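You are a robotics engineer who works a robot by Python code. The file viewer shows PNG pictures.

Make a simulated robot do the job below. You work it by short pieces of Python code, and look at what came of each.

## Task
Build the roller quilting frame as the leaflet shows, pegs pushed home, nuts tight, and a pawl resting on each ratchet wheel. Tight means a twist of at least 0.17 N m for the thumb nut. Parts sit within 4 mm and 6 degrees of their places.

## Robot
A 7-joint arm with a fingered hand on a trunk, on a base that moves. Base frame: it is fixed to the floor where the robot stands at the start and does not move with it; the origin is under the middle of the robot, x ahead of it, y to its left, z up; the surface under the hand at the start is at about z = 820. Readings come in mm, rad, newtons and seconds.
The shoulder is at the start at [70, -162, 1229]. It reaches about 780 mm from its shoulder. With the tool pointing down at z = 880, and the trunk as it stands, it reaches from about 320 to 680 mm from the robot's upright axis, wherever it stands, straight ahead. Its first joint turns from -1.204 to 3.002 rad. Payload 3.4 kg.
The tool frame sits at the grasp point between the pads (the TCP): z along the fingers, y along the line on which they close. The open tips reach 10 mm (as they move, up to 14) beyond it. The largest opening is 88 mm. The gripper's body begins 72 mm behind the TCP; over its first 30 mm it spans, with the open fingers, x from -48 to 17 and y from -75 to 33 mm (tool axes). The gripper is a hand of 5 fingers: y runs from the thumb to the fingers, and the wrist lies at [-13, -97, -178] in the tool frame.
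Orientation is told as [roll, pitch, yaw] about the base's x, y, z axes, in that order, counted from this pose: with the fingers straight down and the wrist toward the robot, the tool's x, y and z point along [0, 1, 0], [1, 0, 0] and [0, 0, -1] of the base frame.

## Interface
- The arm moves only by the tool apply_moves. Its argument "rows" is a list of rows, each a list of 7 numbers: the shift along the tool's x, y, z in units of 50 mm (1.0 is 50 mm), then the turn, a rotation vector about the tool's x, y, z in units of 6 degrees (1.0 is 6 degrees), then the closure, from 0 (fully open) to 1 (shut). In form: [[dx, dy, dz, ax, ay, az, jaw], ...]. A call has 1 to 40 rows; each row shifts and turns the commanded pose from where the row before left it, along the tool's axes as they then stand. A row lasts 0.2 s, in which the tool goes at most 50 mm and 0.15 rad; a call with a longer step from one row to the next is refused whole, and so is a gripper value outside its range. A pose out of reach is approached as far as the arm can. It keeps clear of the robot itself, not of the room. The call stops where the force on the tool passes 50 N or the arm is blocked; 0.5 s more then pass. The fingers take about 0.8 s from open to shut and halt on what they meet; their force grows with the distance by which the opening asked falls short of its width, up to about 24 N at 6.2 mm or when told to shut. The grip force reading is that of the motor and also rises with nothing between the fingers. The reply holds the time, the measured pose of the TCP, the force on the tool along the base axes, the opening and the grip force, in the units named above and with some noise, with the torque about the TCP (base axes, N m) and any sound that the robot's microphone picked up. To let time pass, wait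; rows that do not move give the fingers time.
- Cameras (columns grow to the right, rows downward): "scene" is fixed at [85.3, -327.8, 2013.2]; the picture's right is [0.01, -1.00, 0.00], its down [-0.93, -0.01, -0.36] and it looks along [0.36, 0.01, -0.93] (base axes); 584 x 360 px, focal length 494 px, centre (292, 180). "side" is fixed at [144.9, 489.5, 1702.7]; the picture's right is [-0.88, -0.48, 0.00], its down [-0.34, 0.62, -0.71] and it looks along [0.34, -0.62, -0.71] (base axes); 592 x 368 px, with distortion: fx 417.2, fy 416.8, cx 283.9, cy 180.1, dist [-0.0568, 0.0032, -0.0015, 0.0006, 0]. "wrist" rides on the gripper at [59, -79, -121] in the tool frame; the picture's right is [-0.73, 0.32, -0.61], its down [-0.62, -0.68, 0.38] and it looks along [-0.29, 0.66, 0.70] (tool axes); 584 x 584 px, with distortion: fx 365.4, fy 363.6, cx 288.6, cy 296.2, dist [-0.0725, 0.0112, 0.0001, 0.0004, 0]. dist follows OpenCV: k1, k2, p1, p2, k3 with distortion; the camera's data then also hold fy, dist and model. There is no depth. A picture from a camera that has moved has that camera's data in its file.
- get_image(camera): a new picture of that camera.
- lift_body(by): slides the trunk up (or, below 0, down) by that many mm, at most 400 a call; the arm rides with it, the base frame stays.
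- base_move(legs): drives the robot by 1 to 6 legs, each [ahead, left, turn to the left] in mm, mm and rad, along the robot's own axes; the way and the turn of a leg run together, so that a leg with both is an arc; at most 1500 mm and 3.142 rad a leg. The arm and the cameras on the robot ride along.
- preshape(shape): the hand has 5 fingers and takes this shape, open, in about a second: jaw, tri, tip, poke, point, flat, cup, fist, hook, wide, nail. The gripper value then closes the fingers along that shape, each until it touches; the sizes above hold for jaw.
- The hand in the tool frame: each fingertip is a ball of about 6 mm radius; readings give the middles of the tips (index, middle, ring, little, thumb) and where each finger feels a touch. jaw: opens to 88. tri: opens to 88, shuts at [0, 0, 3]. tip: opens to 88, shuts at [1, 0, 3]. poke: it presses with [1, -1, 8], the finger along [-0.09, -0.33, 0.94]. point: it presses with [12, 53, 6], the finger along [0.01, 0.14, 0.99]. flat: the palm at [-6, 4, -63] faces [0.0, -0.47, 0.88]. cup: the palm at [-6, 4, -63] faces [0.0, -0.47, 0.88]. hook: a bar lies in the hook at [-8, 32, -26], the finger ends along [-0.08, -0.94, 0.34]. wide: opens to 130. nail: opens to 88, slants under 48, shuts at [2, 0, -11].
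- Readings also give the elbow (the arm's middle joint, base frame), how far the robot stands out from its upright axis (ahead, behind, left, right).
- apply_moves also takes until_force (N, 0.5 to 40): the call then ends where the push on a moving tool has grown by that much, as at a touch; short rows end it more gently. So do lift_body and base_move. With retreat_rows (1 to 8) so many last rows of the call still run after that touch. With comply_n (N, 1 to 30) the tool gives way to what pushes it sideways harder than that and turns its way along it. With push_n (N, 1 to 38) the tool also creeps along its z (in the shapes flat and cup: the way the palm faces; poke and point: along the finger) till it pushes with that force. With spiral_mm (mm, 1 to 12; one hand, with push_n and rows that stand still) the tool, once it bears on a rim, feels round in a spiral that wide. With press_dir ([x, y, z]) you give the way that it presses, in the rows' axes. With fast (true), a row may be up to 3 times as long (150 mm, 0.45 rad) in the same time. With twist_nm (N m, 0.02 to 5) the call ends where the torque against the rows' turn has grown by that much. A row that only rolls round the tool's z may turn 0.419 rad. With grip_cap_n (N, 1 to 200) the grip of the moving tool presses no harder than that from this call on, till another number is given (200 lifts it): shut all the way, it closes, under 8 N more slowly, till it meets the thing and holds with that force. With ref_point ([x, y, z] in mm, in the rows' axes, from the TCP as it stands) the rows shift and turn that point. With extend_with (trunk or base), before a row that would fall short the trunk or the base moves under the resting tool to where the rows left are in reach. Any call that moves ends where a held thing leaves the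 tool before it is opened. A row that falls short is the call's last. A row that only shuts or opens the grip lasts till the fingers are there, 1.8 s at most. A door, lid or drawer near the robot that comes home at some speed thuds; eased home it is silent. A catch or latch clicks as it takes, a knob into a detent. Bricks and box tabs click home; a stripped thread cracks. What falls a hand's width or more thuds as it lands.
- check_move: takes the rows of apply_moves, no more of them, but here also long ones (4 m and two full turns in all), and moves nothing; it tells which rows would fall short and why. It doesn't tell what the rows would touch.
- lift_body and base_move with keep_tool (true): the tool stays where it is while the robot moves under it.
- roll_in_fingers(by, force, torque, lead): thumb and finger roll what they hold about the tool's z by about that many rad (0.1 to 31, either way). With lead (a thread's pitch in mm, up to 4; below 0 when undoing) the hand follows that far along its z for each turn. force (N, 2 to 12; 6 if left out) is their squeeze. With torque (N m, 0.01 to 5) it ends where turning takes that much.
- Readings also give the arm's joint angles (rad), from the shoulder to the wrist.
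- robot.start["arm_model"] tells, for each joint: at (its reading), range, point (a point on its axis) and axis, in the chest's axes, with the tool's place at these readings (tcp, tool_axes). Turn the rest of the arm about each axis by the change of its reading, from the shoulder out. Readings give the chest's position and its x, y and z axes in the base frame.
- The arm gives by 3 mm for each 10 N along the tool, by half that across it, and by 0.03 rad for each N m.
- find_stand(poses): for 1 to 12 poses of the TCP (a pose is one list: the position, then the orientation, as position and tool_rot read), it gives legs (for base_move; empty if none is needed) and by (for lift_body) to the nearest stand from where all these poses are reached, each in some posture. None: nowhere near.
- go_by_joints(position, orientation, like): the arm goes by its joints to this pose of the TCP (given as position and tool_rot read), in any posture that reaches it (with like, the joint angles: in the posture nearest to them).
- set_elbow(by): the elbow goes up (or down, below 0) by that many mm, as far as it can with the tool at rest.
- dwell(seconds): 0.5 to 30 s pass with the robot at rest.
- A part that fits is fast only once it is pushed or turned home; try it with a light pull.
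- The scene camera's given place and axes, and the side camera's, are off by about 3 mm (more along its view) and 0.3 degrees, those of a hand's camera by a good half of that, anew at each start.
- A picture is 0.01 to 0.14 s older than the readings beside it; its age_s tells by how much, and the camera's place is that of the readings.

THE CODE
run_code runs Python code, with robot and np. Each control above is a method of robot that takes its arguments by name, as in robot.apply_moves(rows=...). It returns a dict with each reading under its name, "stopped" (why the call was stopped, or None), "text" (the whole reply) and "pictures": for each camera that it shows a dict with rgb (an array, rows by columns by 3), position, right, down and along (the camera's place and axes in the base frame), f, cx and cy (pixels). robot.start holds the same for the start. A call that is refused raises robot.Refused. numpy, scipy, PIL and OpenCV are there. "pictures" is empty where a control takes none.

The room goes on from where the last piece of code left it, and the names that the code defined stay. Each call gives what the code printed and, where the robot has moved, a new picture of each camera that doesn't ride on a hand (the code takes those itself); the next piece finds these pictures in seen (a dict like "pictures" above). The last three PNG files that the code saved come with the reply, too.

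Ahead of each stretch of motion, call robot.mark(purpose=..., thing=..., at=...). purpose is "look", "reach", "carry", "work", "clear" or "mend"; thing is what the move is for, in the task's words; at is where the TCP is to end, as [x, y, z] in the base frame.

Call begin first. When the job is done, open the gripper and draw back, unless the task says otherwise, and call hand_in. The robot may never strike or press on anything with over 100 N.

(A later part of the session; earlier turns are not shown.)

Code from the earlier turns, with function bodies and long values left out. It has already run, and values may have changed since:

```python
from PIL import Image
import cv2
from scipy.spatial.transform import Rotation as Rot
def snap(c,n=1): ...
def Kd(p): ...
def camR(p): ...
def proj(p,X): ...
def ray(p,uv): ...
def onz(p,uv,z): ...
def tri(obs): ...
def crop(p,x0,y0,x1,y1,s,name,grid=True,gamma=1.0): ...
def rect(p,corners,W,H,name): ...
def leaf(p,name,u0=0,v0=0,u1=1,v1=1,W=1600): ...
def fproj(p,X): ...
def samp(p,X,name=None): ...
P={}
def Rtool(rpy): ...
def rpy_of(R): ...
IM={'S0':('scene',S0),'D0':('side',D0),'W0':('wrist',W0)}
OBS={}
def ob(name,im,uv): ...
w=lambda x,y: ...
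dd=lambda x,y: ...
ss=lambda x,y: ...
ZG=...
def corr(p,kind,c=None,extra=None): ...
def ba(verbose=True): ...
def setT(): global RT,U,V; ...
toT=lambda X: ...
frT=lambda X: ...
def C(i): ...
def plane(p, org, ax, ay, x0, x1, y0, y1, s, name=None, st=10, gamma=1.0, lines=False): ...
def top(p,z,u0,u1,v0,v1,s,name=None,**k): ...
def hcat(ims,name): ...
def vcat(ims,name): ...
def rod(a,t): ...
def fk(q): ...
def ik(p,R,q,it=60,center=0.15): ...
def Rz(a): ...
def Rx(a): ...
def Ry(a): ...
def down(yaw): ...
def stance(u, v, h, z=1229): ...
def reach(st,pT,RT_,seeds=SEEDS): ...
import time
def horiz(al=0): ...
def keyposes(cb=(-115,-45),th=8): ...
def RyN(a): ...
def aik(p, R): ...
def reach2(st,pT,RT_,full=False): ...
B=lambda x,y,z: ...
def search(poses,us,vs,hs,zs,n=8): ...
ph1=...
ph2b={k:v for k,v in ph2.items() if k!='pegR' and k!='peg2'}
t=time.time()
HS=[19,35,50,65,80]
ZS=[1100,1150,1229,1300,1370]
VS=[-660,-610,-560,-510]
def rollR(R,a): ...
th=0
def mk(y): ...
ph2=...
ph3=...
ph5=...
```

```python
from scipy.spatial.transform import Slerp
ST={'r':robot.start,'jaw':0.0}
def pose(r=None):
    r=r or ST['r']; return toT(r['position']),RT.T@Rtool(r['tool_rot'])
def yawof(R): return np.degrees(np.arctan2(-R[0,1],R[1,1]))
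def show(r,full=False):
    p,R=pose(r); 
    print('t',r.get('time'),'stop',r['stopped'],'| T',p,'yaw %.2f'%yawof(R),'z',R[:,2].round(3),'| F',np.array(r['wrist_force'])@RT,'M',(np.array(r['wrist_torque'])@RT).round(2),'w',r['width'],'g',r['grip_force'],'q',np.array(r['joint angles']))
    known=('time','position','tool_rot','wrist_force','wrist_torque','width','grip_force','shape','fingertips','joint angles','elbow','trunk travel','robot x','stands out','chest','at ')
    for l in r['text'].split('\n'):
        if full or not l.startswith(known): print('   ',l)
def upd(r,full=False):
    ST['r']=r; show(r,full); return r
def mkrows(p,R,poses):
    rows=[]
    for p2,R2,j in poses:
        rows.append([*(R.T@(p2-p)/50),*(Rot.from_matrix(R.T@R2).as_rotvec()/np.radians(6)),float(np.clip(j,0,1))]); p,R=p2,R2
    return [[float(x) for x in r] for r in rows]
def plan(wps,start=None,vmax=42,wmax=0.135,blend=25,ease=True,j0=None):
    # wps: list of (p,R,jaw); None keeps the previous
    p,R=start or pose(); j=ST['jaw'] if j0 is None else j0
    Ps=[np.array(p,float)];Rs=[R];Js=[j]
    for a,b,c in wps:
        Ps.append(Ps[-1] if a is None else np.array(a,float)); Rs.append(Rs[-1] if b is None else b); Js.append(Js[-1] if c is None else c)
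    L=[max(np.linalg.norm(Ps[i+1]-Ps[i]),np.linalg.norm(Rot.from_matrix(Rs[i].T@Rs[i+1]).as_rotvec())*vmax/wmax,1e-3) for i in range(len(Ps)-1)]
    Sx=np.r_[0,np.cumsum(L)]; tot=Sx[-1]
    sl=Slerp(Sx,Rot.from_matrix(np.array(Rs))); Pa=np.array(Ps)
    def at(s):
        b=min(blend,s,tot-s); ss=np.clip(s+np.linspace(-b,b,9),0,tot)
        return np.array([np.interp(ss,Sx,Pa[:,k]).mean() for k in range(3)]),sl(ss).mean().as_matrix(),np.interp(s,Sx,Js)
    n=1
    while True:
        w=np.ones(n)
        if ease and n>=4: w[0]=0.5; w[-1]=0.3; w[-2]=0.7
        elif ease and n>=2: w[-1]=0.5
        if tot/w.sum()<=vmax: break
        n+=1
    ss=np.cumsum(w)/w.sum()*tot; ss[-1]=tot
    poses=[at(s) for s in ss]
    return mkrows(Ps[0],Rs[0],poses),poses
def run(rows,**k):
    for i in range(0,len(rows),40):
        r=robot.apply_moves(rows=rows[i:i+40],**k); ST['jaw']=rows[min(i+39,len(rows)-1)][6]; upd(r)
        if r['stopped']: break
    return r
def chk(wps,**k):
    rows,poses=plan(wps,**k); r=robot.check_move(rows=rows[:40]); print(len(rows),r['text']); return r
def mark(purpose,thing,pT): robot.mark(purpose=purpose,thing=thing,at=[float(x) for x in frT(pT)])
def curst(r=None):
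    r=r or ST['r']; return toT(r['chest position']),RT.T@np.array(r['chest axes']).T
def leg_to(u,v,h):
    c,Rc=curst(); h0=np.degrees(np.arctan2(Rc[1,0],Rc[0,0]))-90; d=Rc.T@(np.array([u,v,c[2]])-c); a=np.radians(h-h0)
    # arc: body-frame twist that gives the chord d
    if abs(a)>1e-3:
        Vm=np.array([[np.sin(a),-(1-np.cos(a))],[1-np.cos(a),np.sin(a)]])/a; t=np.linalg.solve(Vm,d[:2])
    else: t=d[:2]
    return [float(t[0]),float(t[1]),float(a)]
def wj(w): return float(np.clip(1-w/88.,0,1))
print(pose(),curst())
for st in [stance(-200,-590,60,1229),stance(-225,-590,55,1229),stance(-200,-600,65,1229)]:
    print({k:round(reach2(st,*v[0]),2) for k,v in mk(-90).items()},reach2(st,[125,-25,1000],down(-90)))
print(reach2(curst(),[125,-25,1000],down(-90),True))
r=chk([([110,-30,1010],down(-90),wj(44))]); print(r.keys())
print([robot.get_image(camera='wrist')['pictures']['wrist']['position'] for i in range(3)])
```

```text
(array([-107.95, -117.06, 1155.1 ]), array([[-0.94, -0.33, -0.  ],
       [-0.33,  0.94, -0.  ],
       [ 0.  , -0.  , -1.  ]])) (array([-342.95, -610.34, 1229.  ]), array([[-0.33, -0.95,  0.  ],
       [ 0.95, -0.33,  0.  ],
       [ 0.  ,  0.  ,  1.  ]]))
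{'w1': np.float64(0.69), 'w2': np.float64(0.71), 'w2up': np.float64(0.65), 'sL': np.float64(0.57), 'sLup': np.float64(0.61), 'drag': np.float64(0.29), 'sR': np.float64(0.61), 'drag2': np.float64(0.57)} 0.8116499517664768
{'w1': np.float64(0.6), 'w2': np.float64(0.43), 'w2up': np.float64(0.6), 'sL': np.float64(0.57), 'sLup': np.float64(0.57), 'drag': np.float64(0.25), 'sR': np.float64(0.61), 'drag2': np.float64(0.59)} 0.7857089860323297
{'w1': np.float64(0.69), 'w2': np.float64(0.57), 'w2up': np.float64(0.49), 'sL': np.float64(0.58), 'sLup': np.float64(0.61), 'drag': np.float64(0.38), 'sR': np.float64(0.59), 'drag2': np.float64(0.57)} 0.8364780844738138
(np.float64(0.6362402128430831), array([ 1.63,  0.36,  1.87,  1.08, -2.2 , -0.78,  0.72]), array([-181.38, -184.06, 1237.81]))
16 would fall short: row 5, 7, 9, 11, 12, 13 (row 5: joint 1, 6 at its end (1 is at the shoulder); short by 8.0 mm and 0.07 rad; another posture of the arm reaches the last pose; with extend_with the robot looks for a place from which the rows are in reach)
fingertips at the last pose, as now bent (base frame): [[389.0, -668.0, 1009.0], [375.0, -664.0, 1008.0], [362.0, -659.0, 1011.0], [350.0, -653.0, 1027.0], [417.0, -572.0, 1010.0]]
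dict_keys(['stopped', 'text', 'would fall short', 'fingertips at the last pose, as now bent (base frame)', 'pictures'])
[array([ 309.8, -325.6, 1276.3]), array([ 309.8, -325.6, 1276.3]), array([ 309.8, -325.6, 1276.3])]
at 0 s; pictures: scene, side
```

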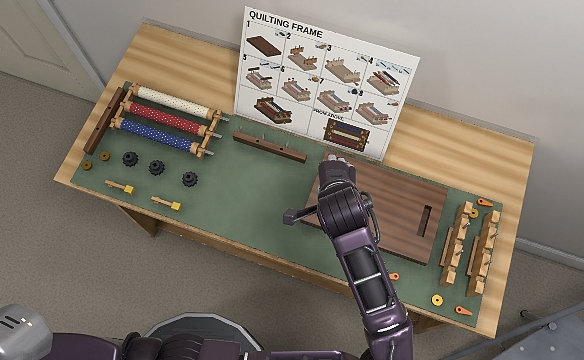

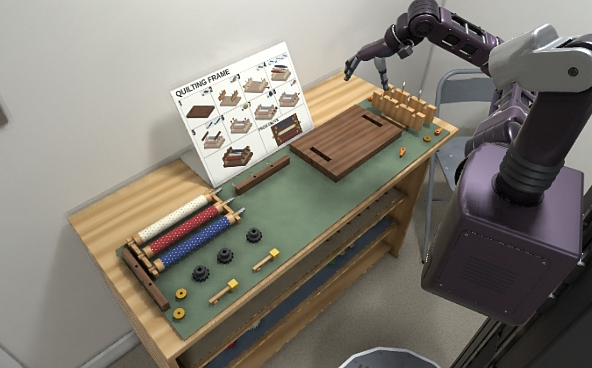

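```python
def reach2(st,pT,RT_,full=False):
    c,Rc=st; r=aik(Rc.T@(np.array(pT,float)-c),Rc.T@RT_)
    if r is None: return (-9,None,None) if full else -9
    Q,E,m=r; Ew=E@Rc.T+c
    ok=(Ew[:,2]>950)&~((E[:,0]<190)&(E[:,1]>-200))&(Q[:,0]>-1.15)&(Q[:,2]<0.7)&(Q[:,1]<1.5)&(Q[:,0]<2.3)
    m=np.where(ok,m,-5); i=m.argmax()
    return (m[i],Q[i],Ew[i]) if full else m[i]
HS=[0,19,35,50,65]
o1=search(mk(-90),range(-500,-100,50),VS,HS,ZS,6)
st=stance(*o1[0][1:5])
for k,v in mk(-90).items(): print(k,reach2(st,*v[0],True))
o1=search(mk(90),range(-300,150,50),VS,HS,ZS,4)
o2=search(ph2,range(-700,-200,25),VS,HS,ZS,5)
st=stance(*o2[0][1:5])
for k,v in ph2.items(): print(k,reach2(st,*v[0],True))
o3=search(ph3,range(-650,-200,50),VS,HS,ZS,5)
for roll in (0,25,50):
    Rh=Rz(th)@horiz(0)@Rz(roll)
    ph5={'whB':[(B(160,66,908),Rh)],'whF':[(B(160,-66,908),Rh)],'whF2':[(B(200,-66,908),Rh)],'whB2':[(B(200,66,908),Rh)]}
    ph5['wh1']=[([-632,-92,845],down(y)) for y in (40,60,80)]
    o5=search(ph5,range(-300,0,25),VS,HS,ZS,3)
```

```text
['w1', 'w2', 'w2up', 'sL', 'sLup', 'drag', 'sR', 'drag2']
0.15 (-150, -610, 50, 1370) [0.69 0.34 0.63 0.2  0.15 0.16 0.33 0.26]
0.11 (-200, -560, 50, 1370) [0.84 0.45 0.19 0.24 0.11 0.15 0.37 0.31]
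0.11 (-150, -560, 65, 1370) [0.75 0.55 0.61 0.3  0.11 0.18 0.42 0.37]
0.11 (-150, -610, 35, 1370) [0.5  0.45 0.48 0.15 0.11 0.11 0.26 0.21]
0.1 (-250, -510, 35, 1370) [0.69 0.63 0.32 0.16 0.1  0.12 0.27 0.21]
0.1 (-200, -560, 35, 1370) [0.59 0.6  0.63 0.17 0.1  0.14 0.25 0.23]
w1 (np.float64(0.690062659982746), array([ 0.38,  1.37, -1.7 ,  0.93, -1.65,  0.72, -0.82]), array([  65.75, -196.52, 1285.17]))
w2 (np.float64(0.3433468300253137), array([ 0.26,  1.25, -1.85,  0.54,  2.06, -0.59,  1.85]), array([  62.04, -209.93, 1248.18]))
w2up (np.float64(0.6251902763351579), array([-0.53,  1.49, -0.76,  0.92,  1.59, -0.7 ,  2.09]), array([  98.66, -211.58, 1321.75]))
sL (np.float64(0.20194544760627453), array([ 1.19,  0.85, -2.23,  0.93, -1.56,  1.21, -0.47]), array([-113.66, -149.53, 1271.63]))
sLup (np.float64(0.15453975636647277), array([ 1.43,  0.94, -2.4 ,  1.16, -1.55,  1.26, -0.41]), array([ -96.43, -137.06, 1321.58]))
drag (np.float64(0.15626473938182706), array([ 1.32,  0.59, -2.41,  1.12, -1.54,  1.22, -0.26]), array([-196.19, -160.55, 1284.76]))
sR (np.float64(0.3274676530972096), array([ 1.04,  1.22, -2.06,  1.26,  1.16, -1.09,  2.64]), array([  -2.31, -160.11, 1292.15]))
drag2 (np.float64(0.2594396731966442), array([ 1.05,  1.25, -2.08,  1.39, -1.9 ,  1.15, -0.28]), array([   5.5 , -161.55, 1297.45]))
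['w1', 'w2', 'w2up', 'sL', 'sLup', 'drag', 'sR', 'drag2']
0.5 (0, -510, 19, 1370) [0.71 0.54 0.54 0.84 0.84 0.5  0.76 0.91]
0.49 (0, -510, 19, 1300) [0.69 0.54 0.49 0.82 0.76 0.62 0.7  0.79]
0.43 (50, -510, 19, 1300) [0.75 0.65 0.57 0.81 0.77 0.43 0.74 0.82]
0.42 (50, -510, 35, 1370) [0.88 0.7  0.42 0.95 0.89 0.74 0.87 0.89]
['pegL', 'pegLin', 'peg1', 'peg2', 'pegR']
0.15 (-250, -560, 65, 1370) [0.17 0.25 0.25 0.15 0.53]
0.12 (-275, -560, 65, 1370) [0.22 0.27 0.24 0.12 0.21]
0.11 (-375, -510, 35, 1370) [0.3  0.3  0.11 0.17 0.22]
0.11 (-225, -510, 50, 1370) [0.28 0.36 0.26 0.11 0.64]
0.1 (-300, -560, 50, 1370) [0.1  0.2  0.24 0.14 0.44]
pegL (np.float64(0.1691088364958513), array([ 0.91,  0.82, -2.35,  0.53, -0.15,  1.24,  0.26]), array([-307.28, -124.74, 1215.46]))
pegLin (np.float64(0.25394411310430387), array([ 0.87,  0.97, -2.27,  0.7 , -0.24,  1.16,  0.21]), array([-266.41, -109.78, 1231.66]))
peg1 (np.float64(0.24593126934258658), array([ 1.1 ,  0.38, -2.21,  1.2 ,  0.78, -1.17,  2.57]), array([-438.52, -194.01, 1221.04]))
peg2 (np.float64(0.15056870864309646), array([ 1.12,  0.61, -2.42,  1.66, -2.6 ,  1.26, -0.21]), array([-385.8 , -144.36, 1235.55]))
pegR (np.float64(0.5288575246950287), array([-0.47,  1.04, -1.81,  0.73, -0.96, -0.88, -2.14]), array([ -59.86, -194.85, 1213.29]))
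['cream', 'blue', 'rB', 'capL', 'capLp', 'capR', 'capRp']
0.43 (-550, -560, 35, 1370) [0.61 0.5  0.54 0.57 0.44 0.75 0.43]
0.43 (-600, -510, 19, 1370) [0.72 0.43 0.58 0.76 0.44 0.84 0.49]
0.43 (-550, -560, 19, 1300) [0.67 0.43 0.9  0.62 0.43 0.95 0.43]
0.39 (-550, -510, 19, 1370) [0.67 0.39 0.89 0.57 0.58 0.95 0.6 ]
0.35 (-600, -510, 0, 1300) [0.57 0.39 0.82 0.43 0.35 0.94 0.46]
['whB', 'whF', 'whF2', 'whB2', 'wh1']
0.17 (-225, -510, 19, 1150) [0.38 0.25 0.23 0.21 0.17]
0.14 (-225, -560, 19, 1100) [0.39 0.23 0.21 0.22 0.14]
0.09 (-175, -510, 35, 1229) [0.27 0.26 0.16 0.09 0.29]
['whB', 'whF', 'whF2', 'whB2', 'wh1']
0.1 (-225, -560, 19, 1150) [0.33 0.4  0.3  0.19 0.1 ]
0.09 (-175, -510, 35, 1229) [0.37 0.13 0.09 0.3  0.29]
0.08 (-200, -510, 35, 1229) [0.3  0.08 0.1  0.2  0.43]
['whB', 'whF', 'whF2', 'whB2', 'wh1']
0.08 (-250, -510, 19, 1229) [0.26 0.28 0.23 0.08 0.21]
0.08 (-150, -510, 50, 1300) [0.29 0.11 0.08 0.15 0.38]
0.07 (-200, -560, 35, 1229) [0.28 0.07 0.1  0.09 0.37]
at 0 s; pictures: none, as the robot has not moved
```

```python
for st in [stance(0,-530,19,1229),stance(0,-530,19,1320),stance(-30,-530,19,1320),stance(20,-530,19,1320),stance(0,-510,19,1320),stance(0,-530,30,1320)]:
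    print(st[0],{k:float(round(reach2(st,*v[0]),2)) for k,v in mk(90).items()},reach2(st,[270,-39,1020],down(90),True)[:2])
v=ray(C('D0'),[420,80])[0]@RT; c=toT(C('D0')['position']); print('corner',c+v*(330-c[1])/v[1])
print(leg_to(10,-525,19.06))
```

```text
[   0. -530. 1229.] {'w1': 0.56, 'w2': 0.39, 'w2up': 0.18, 'sL': 0.73, 'sLup': 0.72, 'drag': 0.65, 'sR': 0.64, 'drag2': 0.71} (np.float64(-0.02118057846363941), array([-0.01,  1.45,  0.05,  1.51,  2.08, -1.43, -1.34]))
[   0. -530. 1320.] {'w1': 0.64, 'w2': 0.51, 'w2up': 0.45, 'sL': 0.8, 'sLup': 0.76, 'drag': 0.56, 'sR': 0.7, 'drag2': 0.87} (np.float64(0.31667053504829257), array([ 1.18,  1.49, -1.59,  1.42, -0.82,  1.1 ,  1.51]))
[ -30. -530. 1320.] {'w1': 0.59, 'w2': 0.42, 'w2up': 0.4, 'sL': 0.79, 'sLup': 0.76, 'drag': 0.67, 'sR': 0.67, 'drag2': 0.85} (np.float64(0.2857971662492109), array([ 1.71,  1.48, -2.19,  1.32, -0.7 ,  1.13,  1.37]))
[  20. -530. 1320.] {'w1': 0.69, 'w2': 0.55, 'w2up': 0.51, 'sL': 0.81, 'sLup': 0.76, 'drag': 0.48, 'sR': 0.71, 'drag2': 0.83} (np.float64(0.3663472025899499), array([ 1.3 ,  1.48, -1.71,  1.48, -0.84,  1.05,  1.57]))
[   0. -510. 1320.] {'w1': 0.69, 'w2': 0.57, 'w2up': 0.5, 'sL': 0.84, 'sLup': 0.79, 'drag': 0.59, 'sR': 0.72, 'drag2': 0.84} (np.float64(0.2848101806693646), array([-0.14,  1.49, -0.2 ,  1.52,  2.2 , -1.13, -1.55]))
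[   0. -530. 1320.] {'w1': 0.7, 'w2': 0.52, 'w2up': 0.38, 'sL': 0.85, 'sLup': 0.81, 'drag': 0.82, 'sR': 0.73, 'drag2': 0.83} (np.float64(0.03248000456668754), array([-0.74,  1.19,  0.7 ,  1.45,  1.96, -1.38, -1.51]))
corner [1043.27  330.    480.96]
[-34.598739767435085, -361.4686184139973, -6.200655107570901e-17]
at 0 s; pictures: none, as the robot has not moved
```

```python
mark('reach','side wall',[270,-39,893])
r=upd(robot.base_move(legs=[leg_to(15,-525,19.06)]),True)
r=upd(robot.lift_body(by=95,keep_tool=True),True)
print(curst())
W1=snap('wrist',4); IM['W1']=('wrist',W1); crop(W1,0,0,584,584,2,'a.png');
```

```text
t 2.7 stop None | T [ 247.18  -31.81 1156.  ] yaw 19.00 z [-0. -0. -1.] | F [ 0.7  -0.18  0.7 ] M [-0.07  0.03  0.  ] w 87.8 g 0.2 q [-0.92  1.46  1.38  2.09  1.48 -1.41  0.41]
    time: 2.7
    position: [353.2, -749.1, 1156.0]
    tool_rot: [0.001, 0.001, -0.001]
    wrist_force: [-0.4, -0.6, 0.7]
    wrist_torque: [0.05, 0.06, 0.0]
    width: 87.8
    grip_force: 0.2
    shape: jaw
    fingertips: [[5.4, 47.8, 2.2], [-9.2, 49.7, 2.9], [-23.3, 50.4, 0.7], [-35.9, 48.3, -15.8], [0.1, -49.4, 1.2]]
    joint angles: [-0.916, 1.461, 1.381, 2.086, 1.478, -1.414, 0.412]
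    elbow: [32.6, -836.4, 1218.7]
    trunk travel left (down, up): [-715.0, 225.0]
    robot x, y, heading: [-35.5, -367.2, -0.002]
    stands out: [453.0, 261.0, 261.0, 535.0]
    chest position: [-36.1, -367.3, 1228.9]
    chest axes: [[1.0, -0.0015, -0.0002], [0.0015, 1.0, 0.0017], [0.0002, -0.0017, 1.0]]
t 4.7 stop None | T [ 249.08  -31.79 1155.1 ] yaw 19.00 z [-0. -0. -1.] | F [-0.13  0.38 -0.3 ] M [ 0.01 -0.02 -0.01] w 87.8 g 0.0 q [-1.05  1.36  1.17  2.15  1.29 -1.13  0.44]
    time: 4.7
    position: [352.6, -750.9, 1155.1]
    tool_rot: [0.003, 0.001, -0.001]
    wrist_force: [0.4, 0.0, -0.3]
    wrist_torque: [-0.02, 0.0, -0.01]
    width: 87.8
    grip_force: 0.0
    shape: jaw
    fingertips: [[5.4, 47.8, 2.2], [-9.2, 49.7, 2.9], [-23.3, 50.4, 0.7], [-35.9, 48.3, -15.8], [0.1, -49.4, 1.2]]
    joint angles: [-1.052, 1.365, 1.173, 2.154, 1.286, -1.126, 0.436]
    elbow: [6.5, -837.2, 1299.0]
    trunk travel left (down, up): [-810.0, 130.0]
    robot x, y, heading: [-35.4, -367.2, -0.002]
    stands out: [453.0, 261.0, 261.0, 536.0]
    chest position: [-36.3, -366.8, 1324.4]
    chest axes: [[1.0, -0.0015, 0.0002], [0.0015, 1.0, 0.0025], [-0.0002, -0.0025, 1.0]]
(array([  13.03, -524.8 , 1324.4 ]), array([[-0.33, -0.95,  0.  ],
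       [ 0.95, -0.33,  0.  ],
       [ 0.  ,  0.  ,  1.  ]]))
at 5 s; pictures: scene, side, a.png
```

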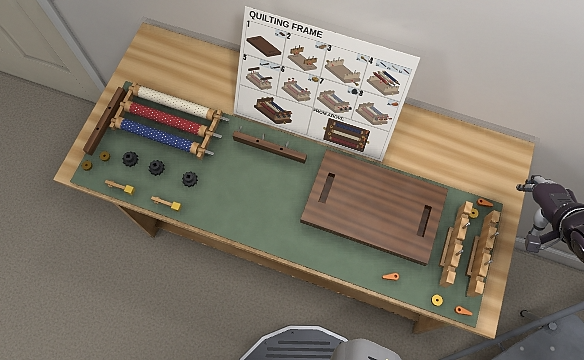

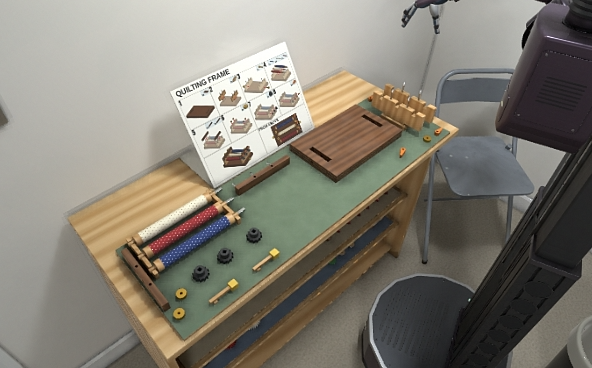

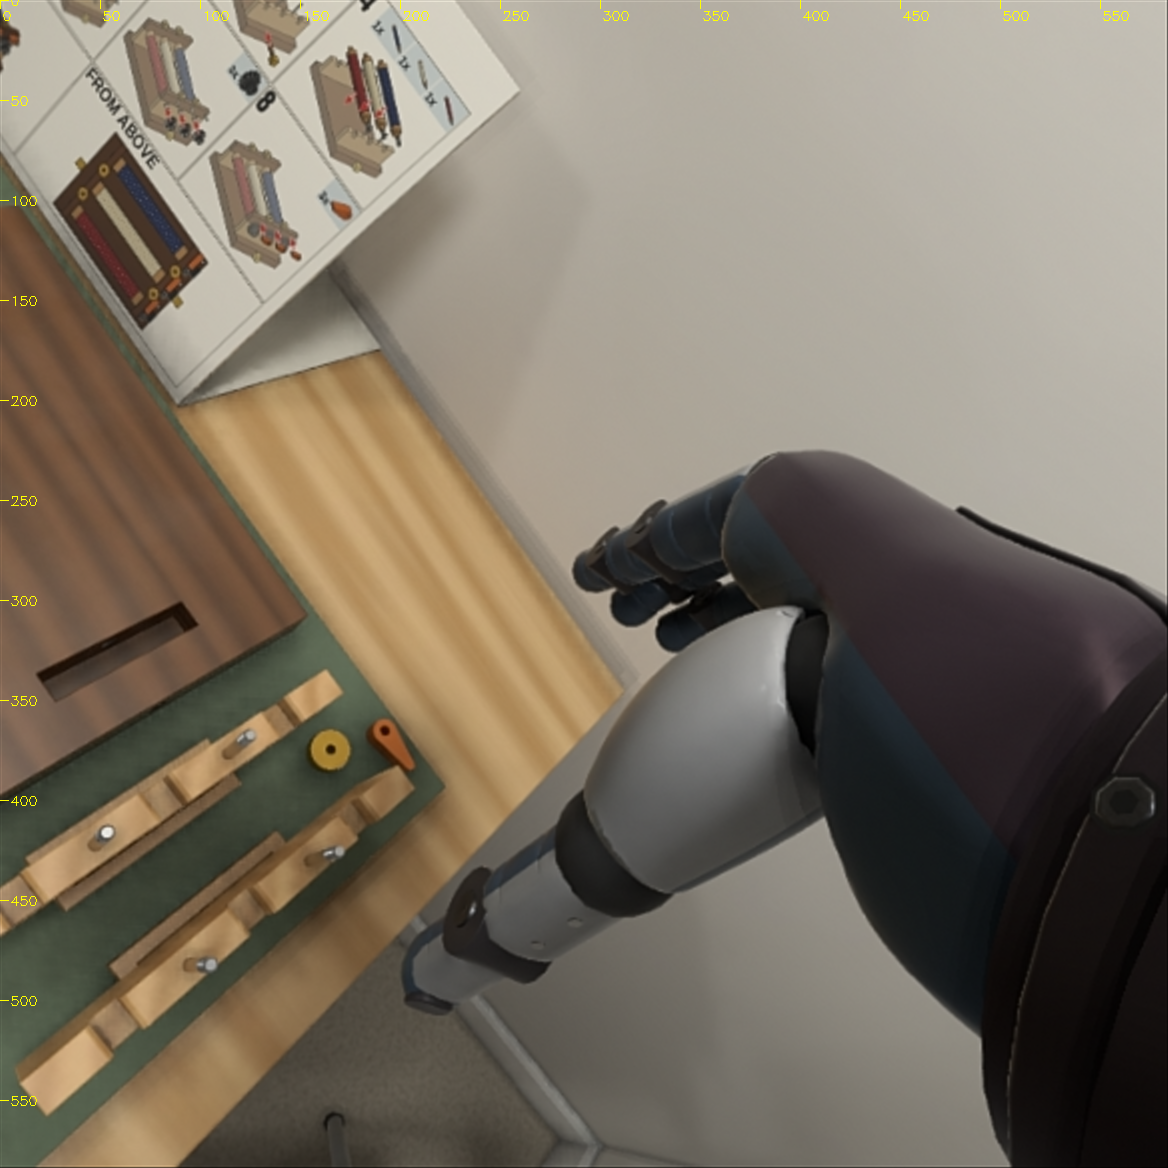

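```python
S1=snap('scene',10); D1=snap('side',10); IM['S1']=('scene',S1); IM['D1']=('side',D1)
PP={}
def patches(im,names,name,h=10,s=10,cols=8,gamma=0.8,Pd=None):
    p=C(im); out=[]
    for n in names:
        X=(Pd or P)[n]; u,v=fproj(p,np.array(X,float)); u=float(u);v=float(v); PP[(im,n)]=np.array([u,v])
        t=crop(p,u-h,v-h,u+h+1e-6,v+h+1e-6,s,None,grid=False,gamma=gamma); c=h*s
        for k in range(-h+2,h,2):
            cv2.line(t,(c+k*s,0),(c+k*s,4),(255,255,0),1); cv2.line(t,(0,c+k*s),(4,c+k*s),(255,255,0),1)
        cv2.drawMarker(t,(c,c),(0,255,255),cv2.MARKER_CROSS,9,1); cv2.putText(t,n,(3,2*c-5),0,0.5,(255,255,0),1); out.append(t)
    while len(out)%cols: out.append(np.zeros_like(out[0]))
    Image.fromarray(np.vstack([np.hstack(out[i:i+cols]) for i in range(0,len(out),cols)])).save(name)
def blob(p,uv,r=4,dark=True):
    g=p['rgbf'].sum(2); u,v=uv
    for _ in range(4):
        x0,y0=int(round(u)),int(round(v)); ys,xs=np.mgrid[y0-r-1:y0+r+2,x0-r-1:x0+r+2]; a=g[ys,xs]; m=(xs-u)**2+(ys-v)**2<=r*r
        if not dark: a=-a
        lo=a[m].min(); hi=np.percentile(a[m],80); wt=np.clip((hi*0.75+lo*0.25-a),0,None)*m
        u=(wt*xs).sum()/wt.sum(); v=(wt*ys).sum()/wt.sum()
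    return np.array([u,v])
P['nutD']=onz(C('S0'),[410+503/8,180+260/8],837.9)[0]; print(toT(P['nutD']))
for k in ['w1s1','w1s2','w2s1','w2s2']: P[k+'t']=P[k]+[0,0,42]
patches('W1',['baseBR','sR_bl','sR_br','sR_fl','sR_fr','pawl3','nutD','leafBR','w1s1t','w1s2t','w2s1t','w2s2t'],'a.png',cols=6,s=12)
leaf(C('W1'),'l2.png',0.48,0.08,1.0,1.0,1100);
```

```text
[236.66  66.72 837.9 ]
at 5 s; pictures: a.png, l2.png
```

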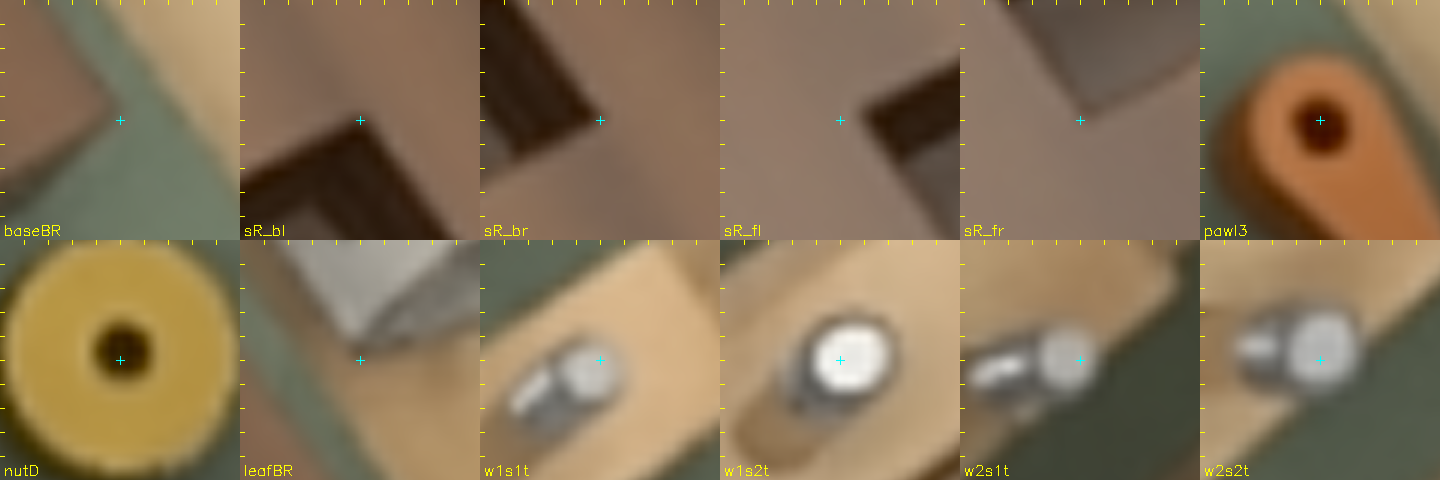

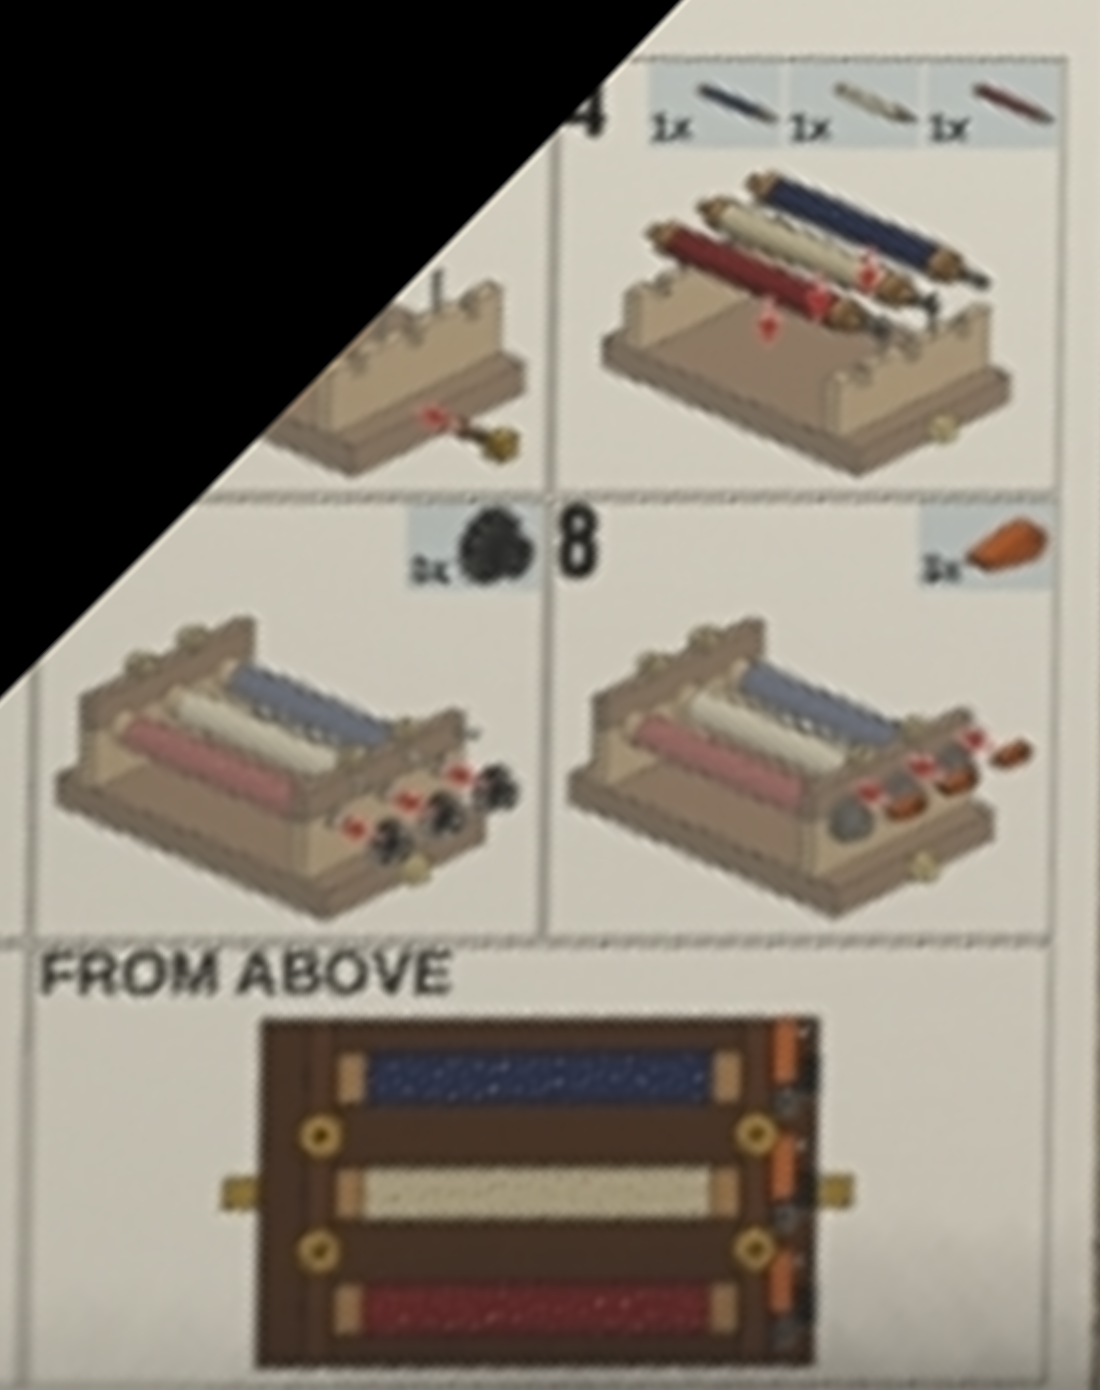

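```python
def adj(im,d,s=12):
    for n,(dx,dy) in d.items(): ob(n,im,PP[(im,n)]+np.array([dx,dy])/s)
adj('W1',{'baseBR':(1,-8),'sR_bl':(0,-2),'sR_br':(-1,-1),'sR_fl':(19,-6),'sR_fr':(8,2),'leafBR':(0,0)})
for n in ['pawl3','nutD']: ob(n,'W1',blob(C('W1'),PP[('W1',n)]))
ob('nutD','S0',[410+503/8,180+260/8]); ZG[0].append('nutD')
ba()
wps=[([270,-25,1000],down(90),wj(44))]
chk(wps)
chk(wps+[([270,-25,893],None,None)])
```

```text
scene [ 1.87  1.89 -2.91] [0.23 0.12 0.02]
side [-0.48  0.9   3.14] [ 0.08 -0.01 -0.13]
wrist [-0.07 -0.86 -0.19] [0.03 0.01 0.24]
S0 rms 0.15 []
D0 rms 0.15 []
W0 rms 0.25 [('baseBR', [-0.3, -0.9])]
W1 rms 0.18 []
11 every row is in reach
fingertips at the last pose, as now bent (base frame): [[363.0, -724.0, 999.0], [377.0, -728.0, 998.0], [390.0, -732.0, 1001.0], [402.0, -738.0, 1017.0], [336.0, -819.0, 1000.0]]
14 would fall short: row 11, 12, 13, 14 (row 11: joint 1, 5 at its end (1 is at the shoulder); short by 12.0 mm and 0.017 rad; another posture of the arm reaches the last pose; with extend_with the robot looks for a place from which the rows are in reach)
fingertips at the last pose, as now bent (base frame): [[363.0, -724.0, 892.0], [377.0, -728.0, 891.0], [390.0, -733.0, 894.0], [402.0, -739.0, 910.0], [336.0, -820.0, 894.0]]
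at 5 s; pictures: scene, side
```

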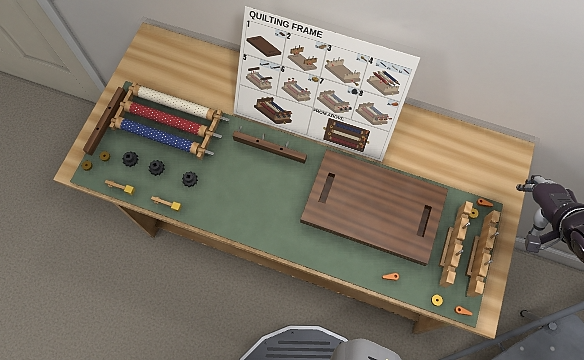

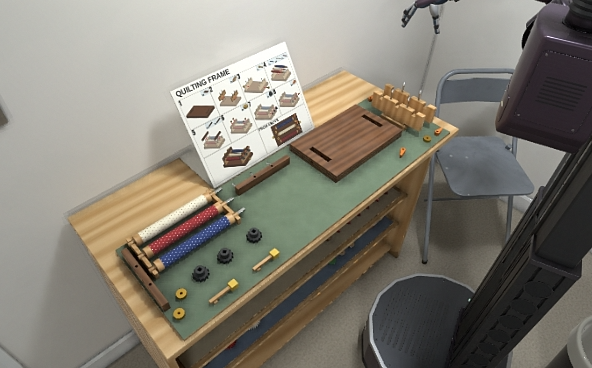

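```python
def sols(st,pT,RT_):
    c,Rc=st; r=aik(Rc.T@(np.array(pT,float)-c),Rc.T@RT_)
    if r is None: return None
    Q,E,m=r; Ew=E@Rc.T+c
    ok=(Ew[:,2]>950)&~((E[:,0]<190)&(E[:,1]>-200))&(m>-0.3)
    return Q[ok],Ew[ok],m[ok]
def branches(st,p,R):
    s=sols(st,p,R)
    if s is None: print('  out of reach'); return
    Q,E,m=s
    for nm,sel in [('A',Q[:,5]<0),('B',Q[:,5]>0)]:
        sel=sel&(Q[:,2]<0.7)&(Q[:,1]<1.55)
        if sel.any():
            i=np.where(sel)[0][m[sel].argmax()]; print('  ',nm,'%.2f'%m[i],Q[i],E[i].round(),'n ok',int((m[sel]>0.1).sum()))
st=curst()
for nm,p,R in [('hov',[270,-25,1020],down(90)),('w2',[270,-25,893],down(90)),('w1',[205,-25,893],down(90)),('mid',[50,0,960],down(90)),('sL',[-125,14,898],down(90)),('drag',[-250,-55,898],down(102)),('sR',[-5,0,898],down(102))]:
    print(nm); branches(st,p,R)
def jpath(q1,q2,st):
    c,Rc=st
    for t in np.linspace(0,1,9):
        x,R,ax,pt=fk(np.array(q1)*(1-t)+np.array(q2)*t); print((Rc@x+c).round(),(Rc@R)[:,2],(Rc@pt[3]+c).round())
```

```text
hov
   A 0.37 [ 1.7   1.43 -2.19  1.41  2.42 -1.03 -1.67] [ 404. -244. 1316.] n ok 5
   B 0.37 [ 1.7   1.43 -2.19  1.41 -0.72  1.03  1.47] [ 404. -244. 1316.] n ok 5
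w2
   A 0.43 [ 0.75  1.2  -1.38  1.06  2.41 -0.98 -1.89] [ 371. -224. 1226.] n ok 9
   B 0.52 [ 1.14  1.18 -2.03  1.06 -0.36  0.89  1.07] [ 361. -200. 1254.] n ok 12
w1
   A 0.56 [ 0.75  1.17 -1.35  1.25  2.24 -0.86 -1.66] [ 364. -218. 1221.] n ok 11
   B 0.65 [ 1.04  1.17 -1.79  1.25 -0.65  0.76  1.35] [ 358. -201. 1244.] n ok 13
mid
   A 0.71 [ 1.32  0.97 -1.86  1.49  2.13 -0.65 -1.14] [ 306. -151. 1267.] n ok 13
   B 0.71 [ 1.32  0.97 -1.86  1.49 -1.01  0.65  2.01] [ 306. -151. 1267.] n ok 14
sL
   A 0.78 [ 1.14  0.42 -1.71  1.01  1.98 -0.63 -0.99] [ 149. -124. 1198.] n ok 19
   B 0.78 [ 1.14  0.42 -1.71  1.01 -1.16  0.63  2.15] [ 149. -124. 1198.] n ok 20
drag
   A 0.48 [ 1.09  0.08 -1.62  0.81  1.84 -0.73 -0.99] [  47. -148. 1181.] n ok 22
   B 0.48 [ 1.09  0.08 -1.62  0.81 -1.3   0.73  2.16] [  47. -148. 1181.] n ok 24
sR
   A 0.64 [ 1.12  0.71 -1.71  1.17  2.16 -0.77 -1.41] [ 237. -135. 1210.] n ok 14
   B 0.69 [ 1.19  0.7  -1.84  1.17 -0.86  0.73  1.68] [ 233. -129. 1222.] n ok 16
at 5 s; pictures: none, as the robot has not moved
```

```python
def nearest(st,p,R,q,minm=0.2):
    Q,E,m=sols(st,p,R); d=np.linalg.norm(Q-np.array(q),axis=1)+10*(m<minm); i=d.argmin(); return Q[i],m[i]
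qh,m=nearest(curst(),[270,-25,1000],down(90),[0.9,1.35,-1.4,1.3,2.3,-1,-1.7]); print(qh,m)
jpath(ST['r']['joint angles'],qh,curst())
```

```text
[ 1.02  1.42 -1.46  1.37  2.3  -1.06 -1.64] 0.3528839683820846
[ 246.  -33. 1157.] [ 0.  0. -1.] [ 440. -332. 1296.]
[ 240.  -39. 1121.] [ 0.01 -0.1  -1.  ] [ 436. -322. 1283.]
[ 232.  -45. 1091.] [ 0.02 -0.16 -0.99] [ 430. -309. 1273.]
[ 225.  -48. 1065.] [ 0.03 -0.2  -0.98] [ 424. -296. 1267.]
[ 222.  -50. 1045.] [ 0.03 -0.21 -0.98] [ 418. -282. 1265.]
[ 223.  -48. 1028.] [ 0.03 -0.19 -0.98] [ 413. -270. 1267.]
[ 231.  -43. 1015.] [ 0.02 -0.15 -0.99] [ 409. -260. 1272.]
[ 247.  -35. 1005.] [ 0.01 -0.08 -1.  ] [ 406. -253. 1279.]
[ 270.  -25. 1000.] [-0. -0. -1.] [ 404. -248. 1288.]
at 5 s; pictures: none, as the robot has not moved
```

```python
def gj(p,R,q):
    return upd(robot.go_by_joints(position=[float(x) for x in frT(p)],orientation=[float(x) for x in rpy_of(RT@R)],like=[float(x) for x in q]))
r=gj([270,-25,1000],down(90),qh)
def wsnap(name,n=3):
    IM[name]=('wrist',snap('wrist',n)); IM[name][1]['pose']=pose(); IM[name][1]['r']=ST['r']; return C(name)
wsnap('W2'); crop(C('W2'),0,0,584,584,2,'a.png')
patches('W2',['baseBR','baseFR','baseFL','baseBL','sR_bl','sR_br','sR_fl','sR_fr','sL_bl','sL_br','sL_fl','sL_fr','pawl1','capR_h1','capR_h2','w1s1','w1s2','w2s2'],'b.png',cols=6,s=12)
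```

```text
t 9.3 stop None | T [270.2  -25.55 999.4 ] yaw 89.76 z [-0.  0. -1.] | F [ 0.22 -0.03 -0.4 ] M [-0.    0.03  0.  ] w 87.8 g 0.0 q [ 0.98  1.43 -1.4   1.4   2.28 -1.06 -1.61]
at 9 s; pictures: scene, side, a.png, b.png
```

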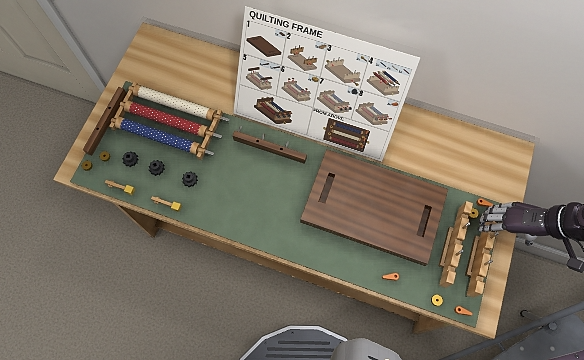

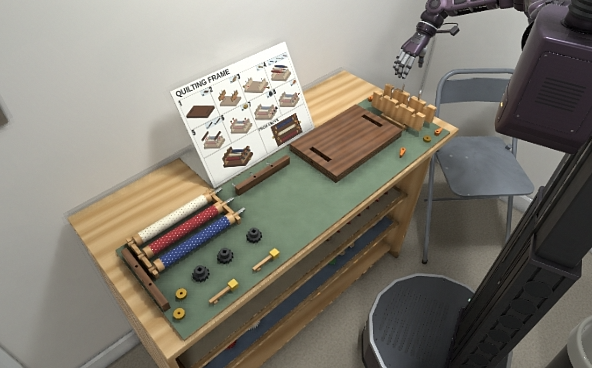

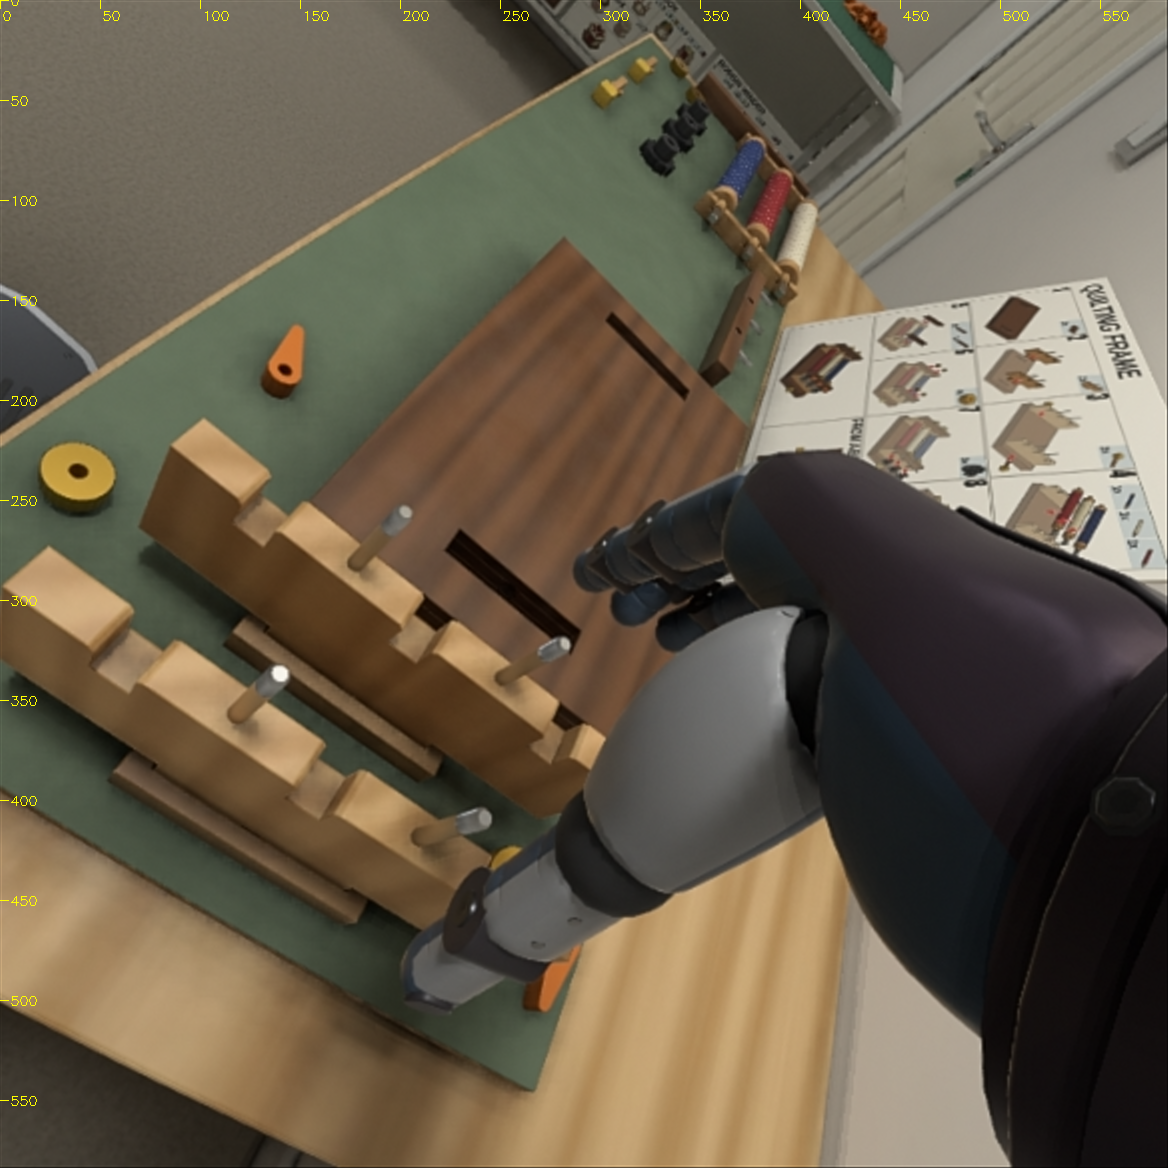

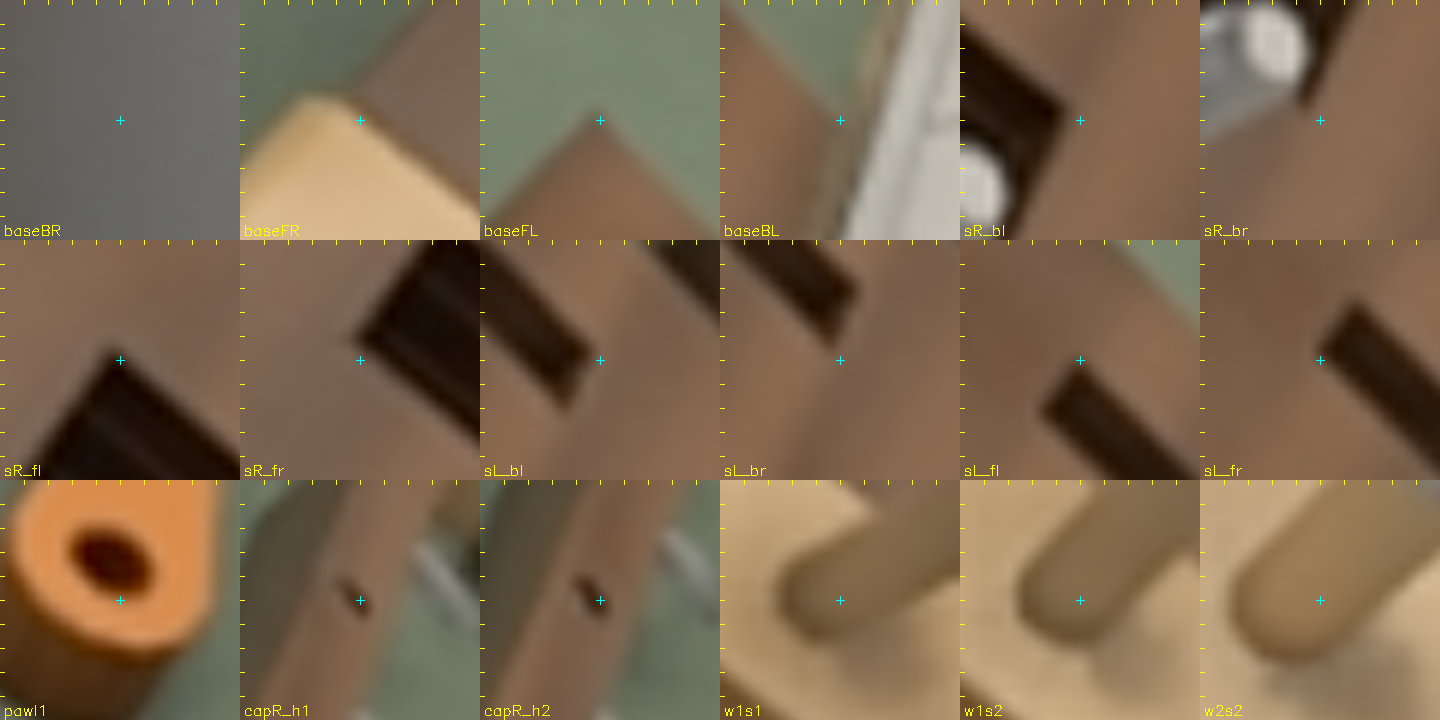

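```python
adj('W2',{'baseFL':(-2,-13),'sR_bl':(-10,-13),'sR_br':(-14,-8),'sR_fl':(-9,-15),'sR_fr':(-6,-19),'sL_bl':(-5,-6),'sL_br':(-8,-9),'sL_fl':(-5,3),'sL_fr':(-2,-9),'capR_h1':(-6,-3),'capR_h2':(-9,-4),'w1s1':(-19,-3),'w1s2':(-13,-2),'w2s2':(-25,2)})
ob('pawl1','W2',blob(C('W2'),PP[('W2','pawl1')]+[-1,-3],5))
ob('nutC','W2',blob(C('W2'),[39,235],6))
adj('W1',{'w1s1t':(-6,12),'w1s2t':(10,-3),'w2s1t':(-12,-3),'w2s2t':(0,-12)})
Q2={}
for n,uv in {'w1s1t':(282,321.5),'w1s2t':(202,256),'w2s1t':(241.5,408.5),'w2s2t':(140,337.5)}.items():
    Q2[n]=tri([(C('W2'),uv),(C('W1'),OBS[n]['W1'])])[0]
patches('W2',list(Q2),'b.png',cols=4,s=12,Pd=Q2); print({k:toT(v) for k,v in Q2.items()})
patches('S1',['baseBR','baseFR','baseFL','baseBL','sR_bl','sR_br','sR_fl','sR_fr','sL_bl','sL_br','sL_fl','sL_fr'],'a.png',cols=6,s=20,h=6)
```

```text
{'w1s1t': array([205.24,  -6.43, 946.47]), 'w1s2t': array([205.32, -72.35, 946.31]), 'w2s1t': array([269.98,  -5.92, 945.45]), 'w2s2t': array([270.09, -72.  , 945.68])}
at 9 s; pictures: b.png, a.png
```

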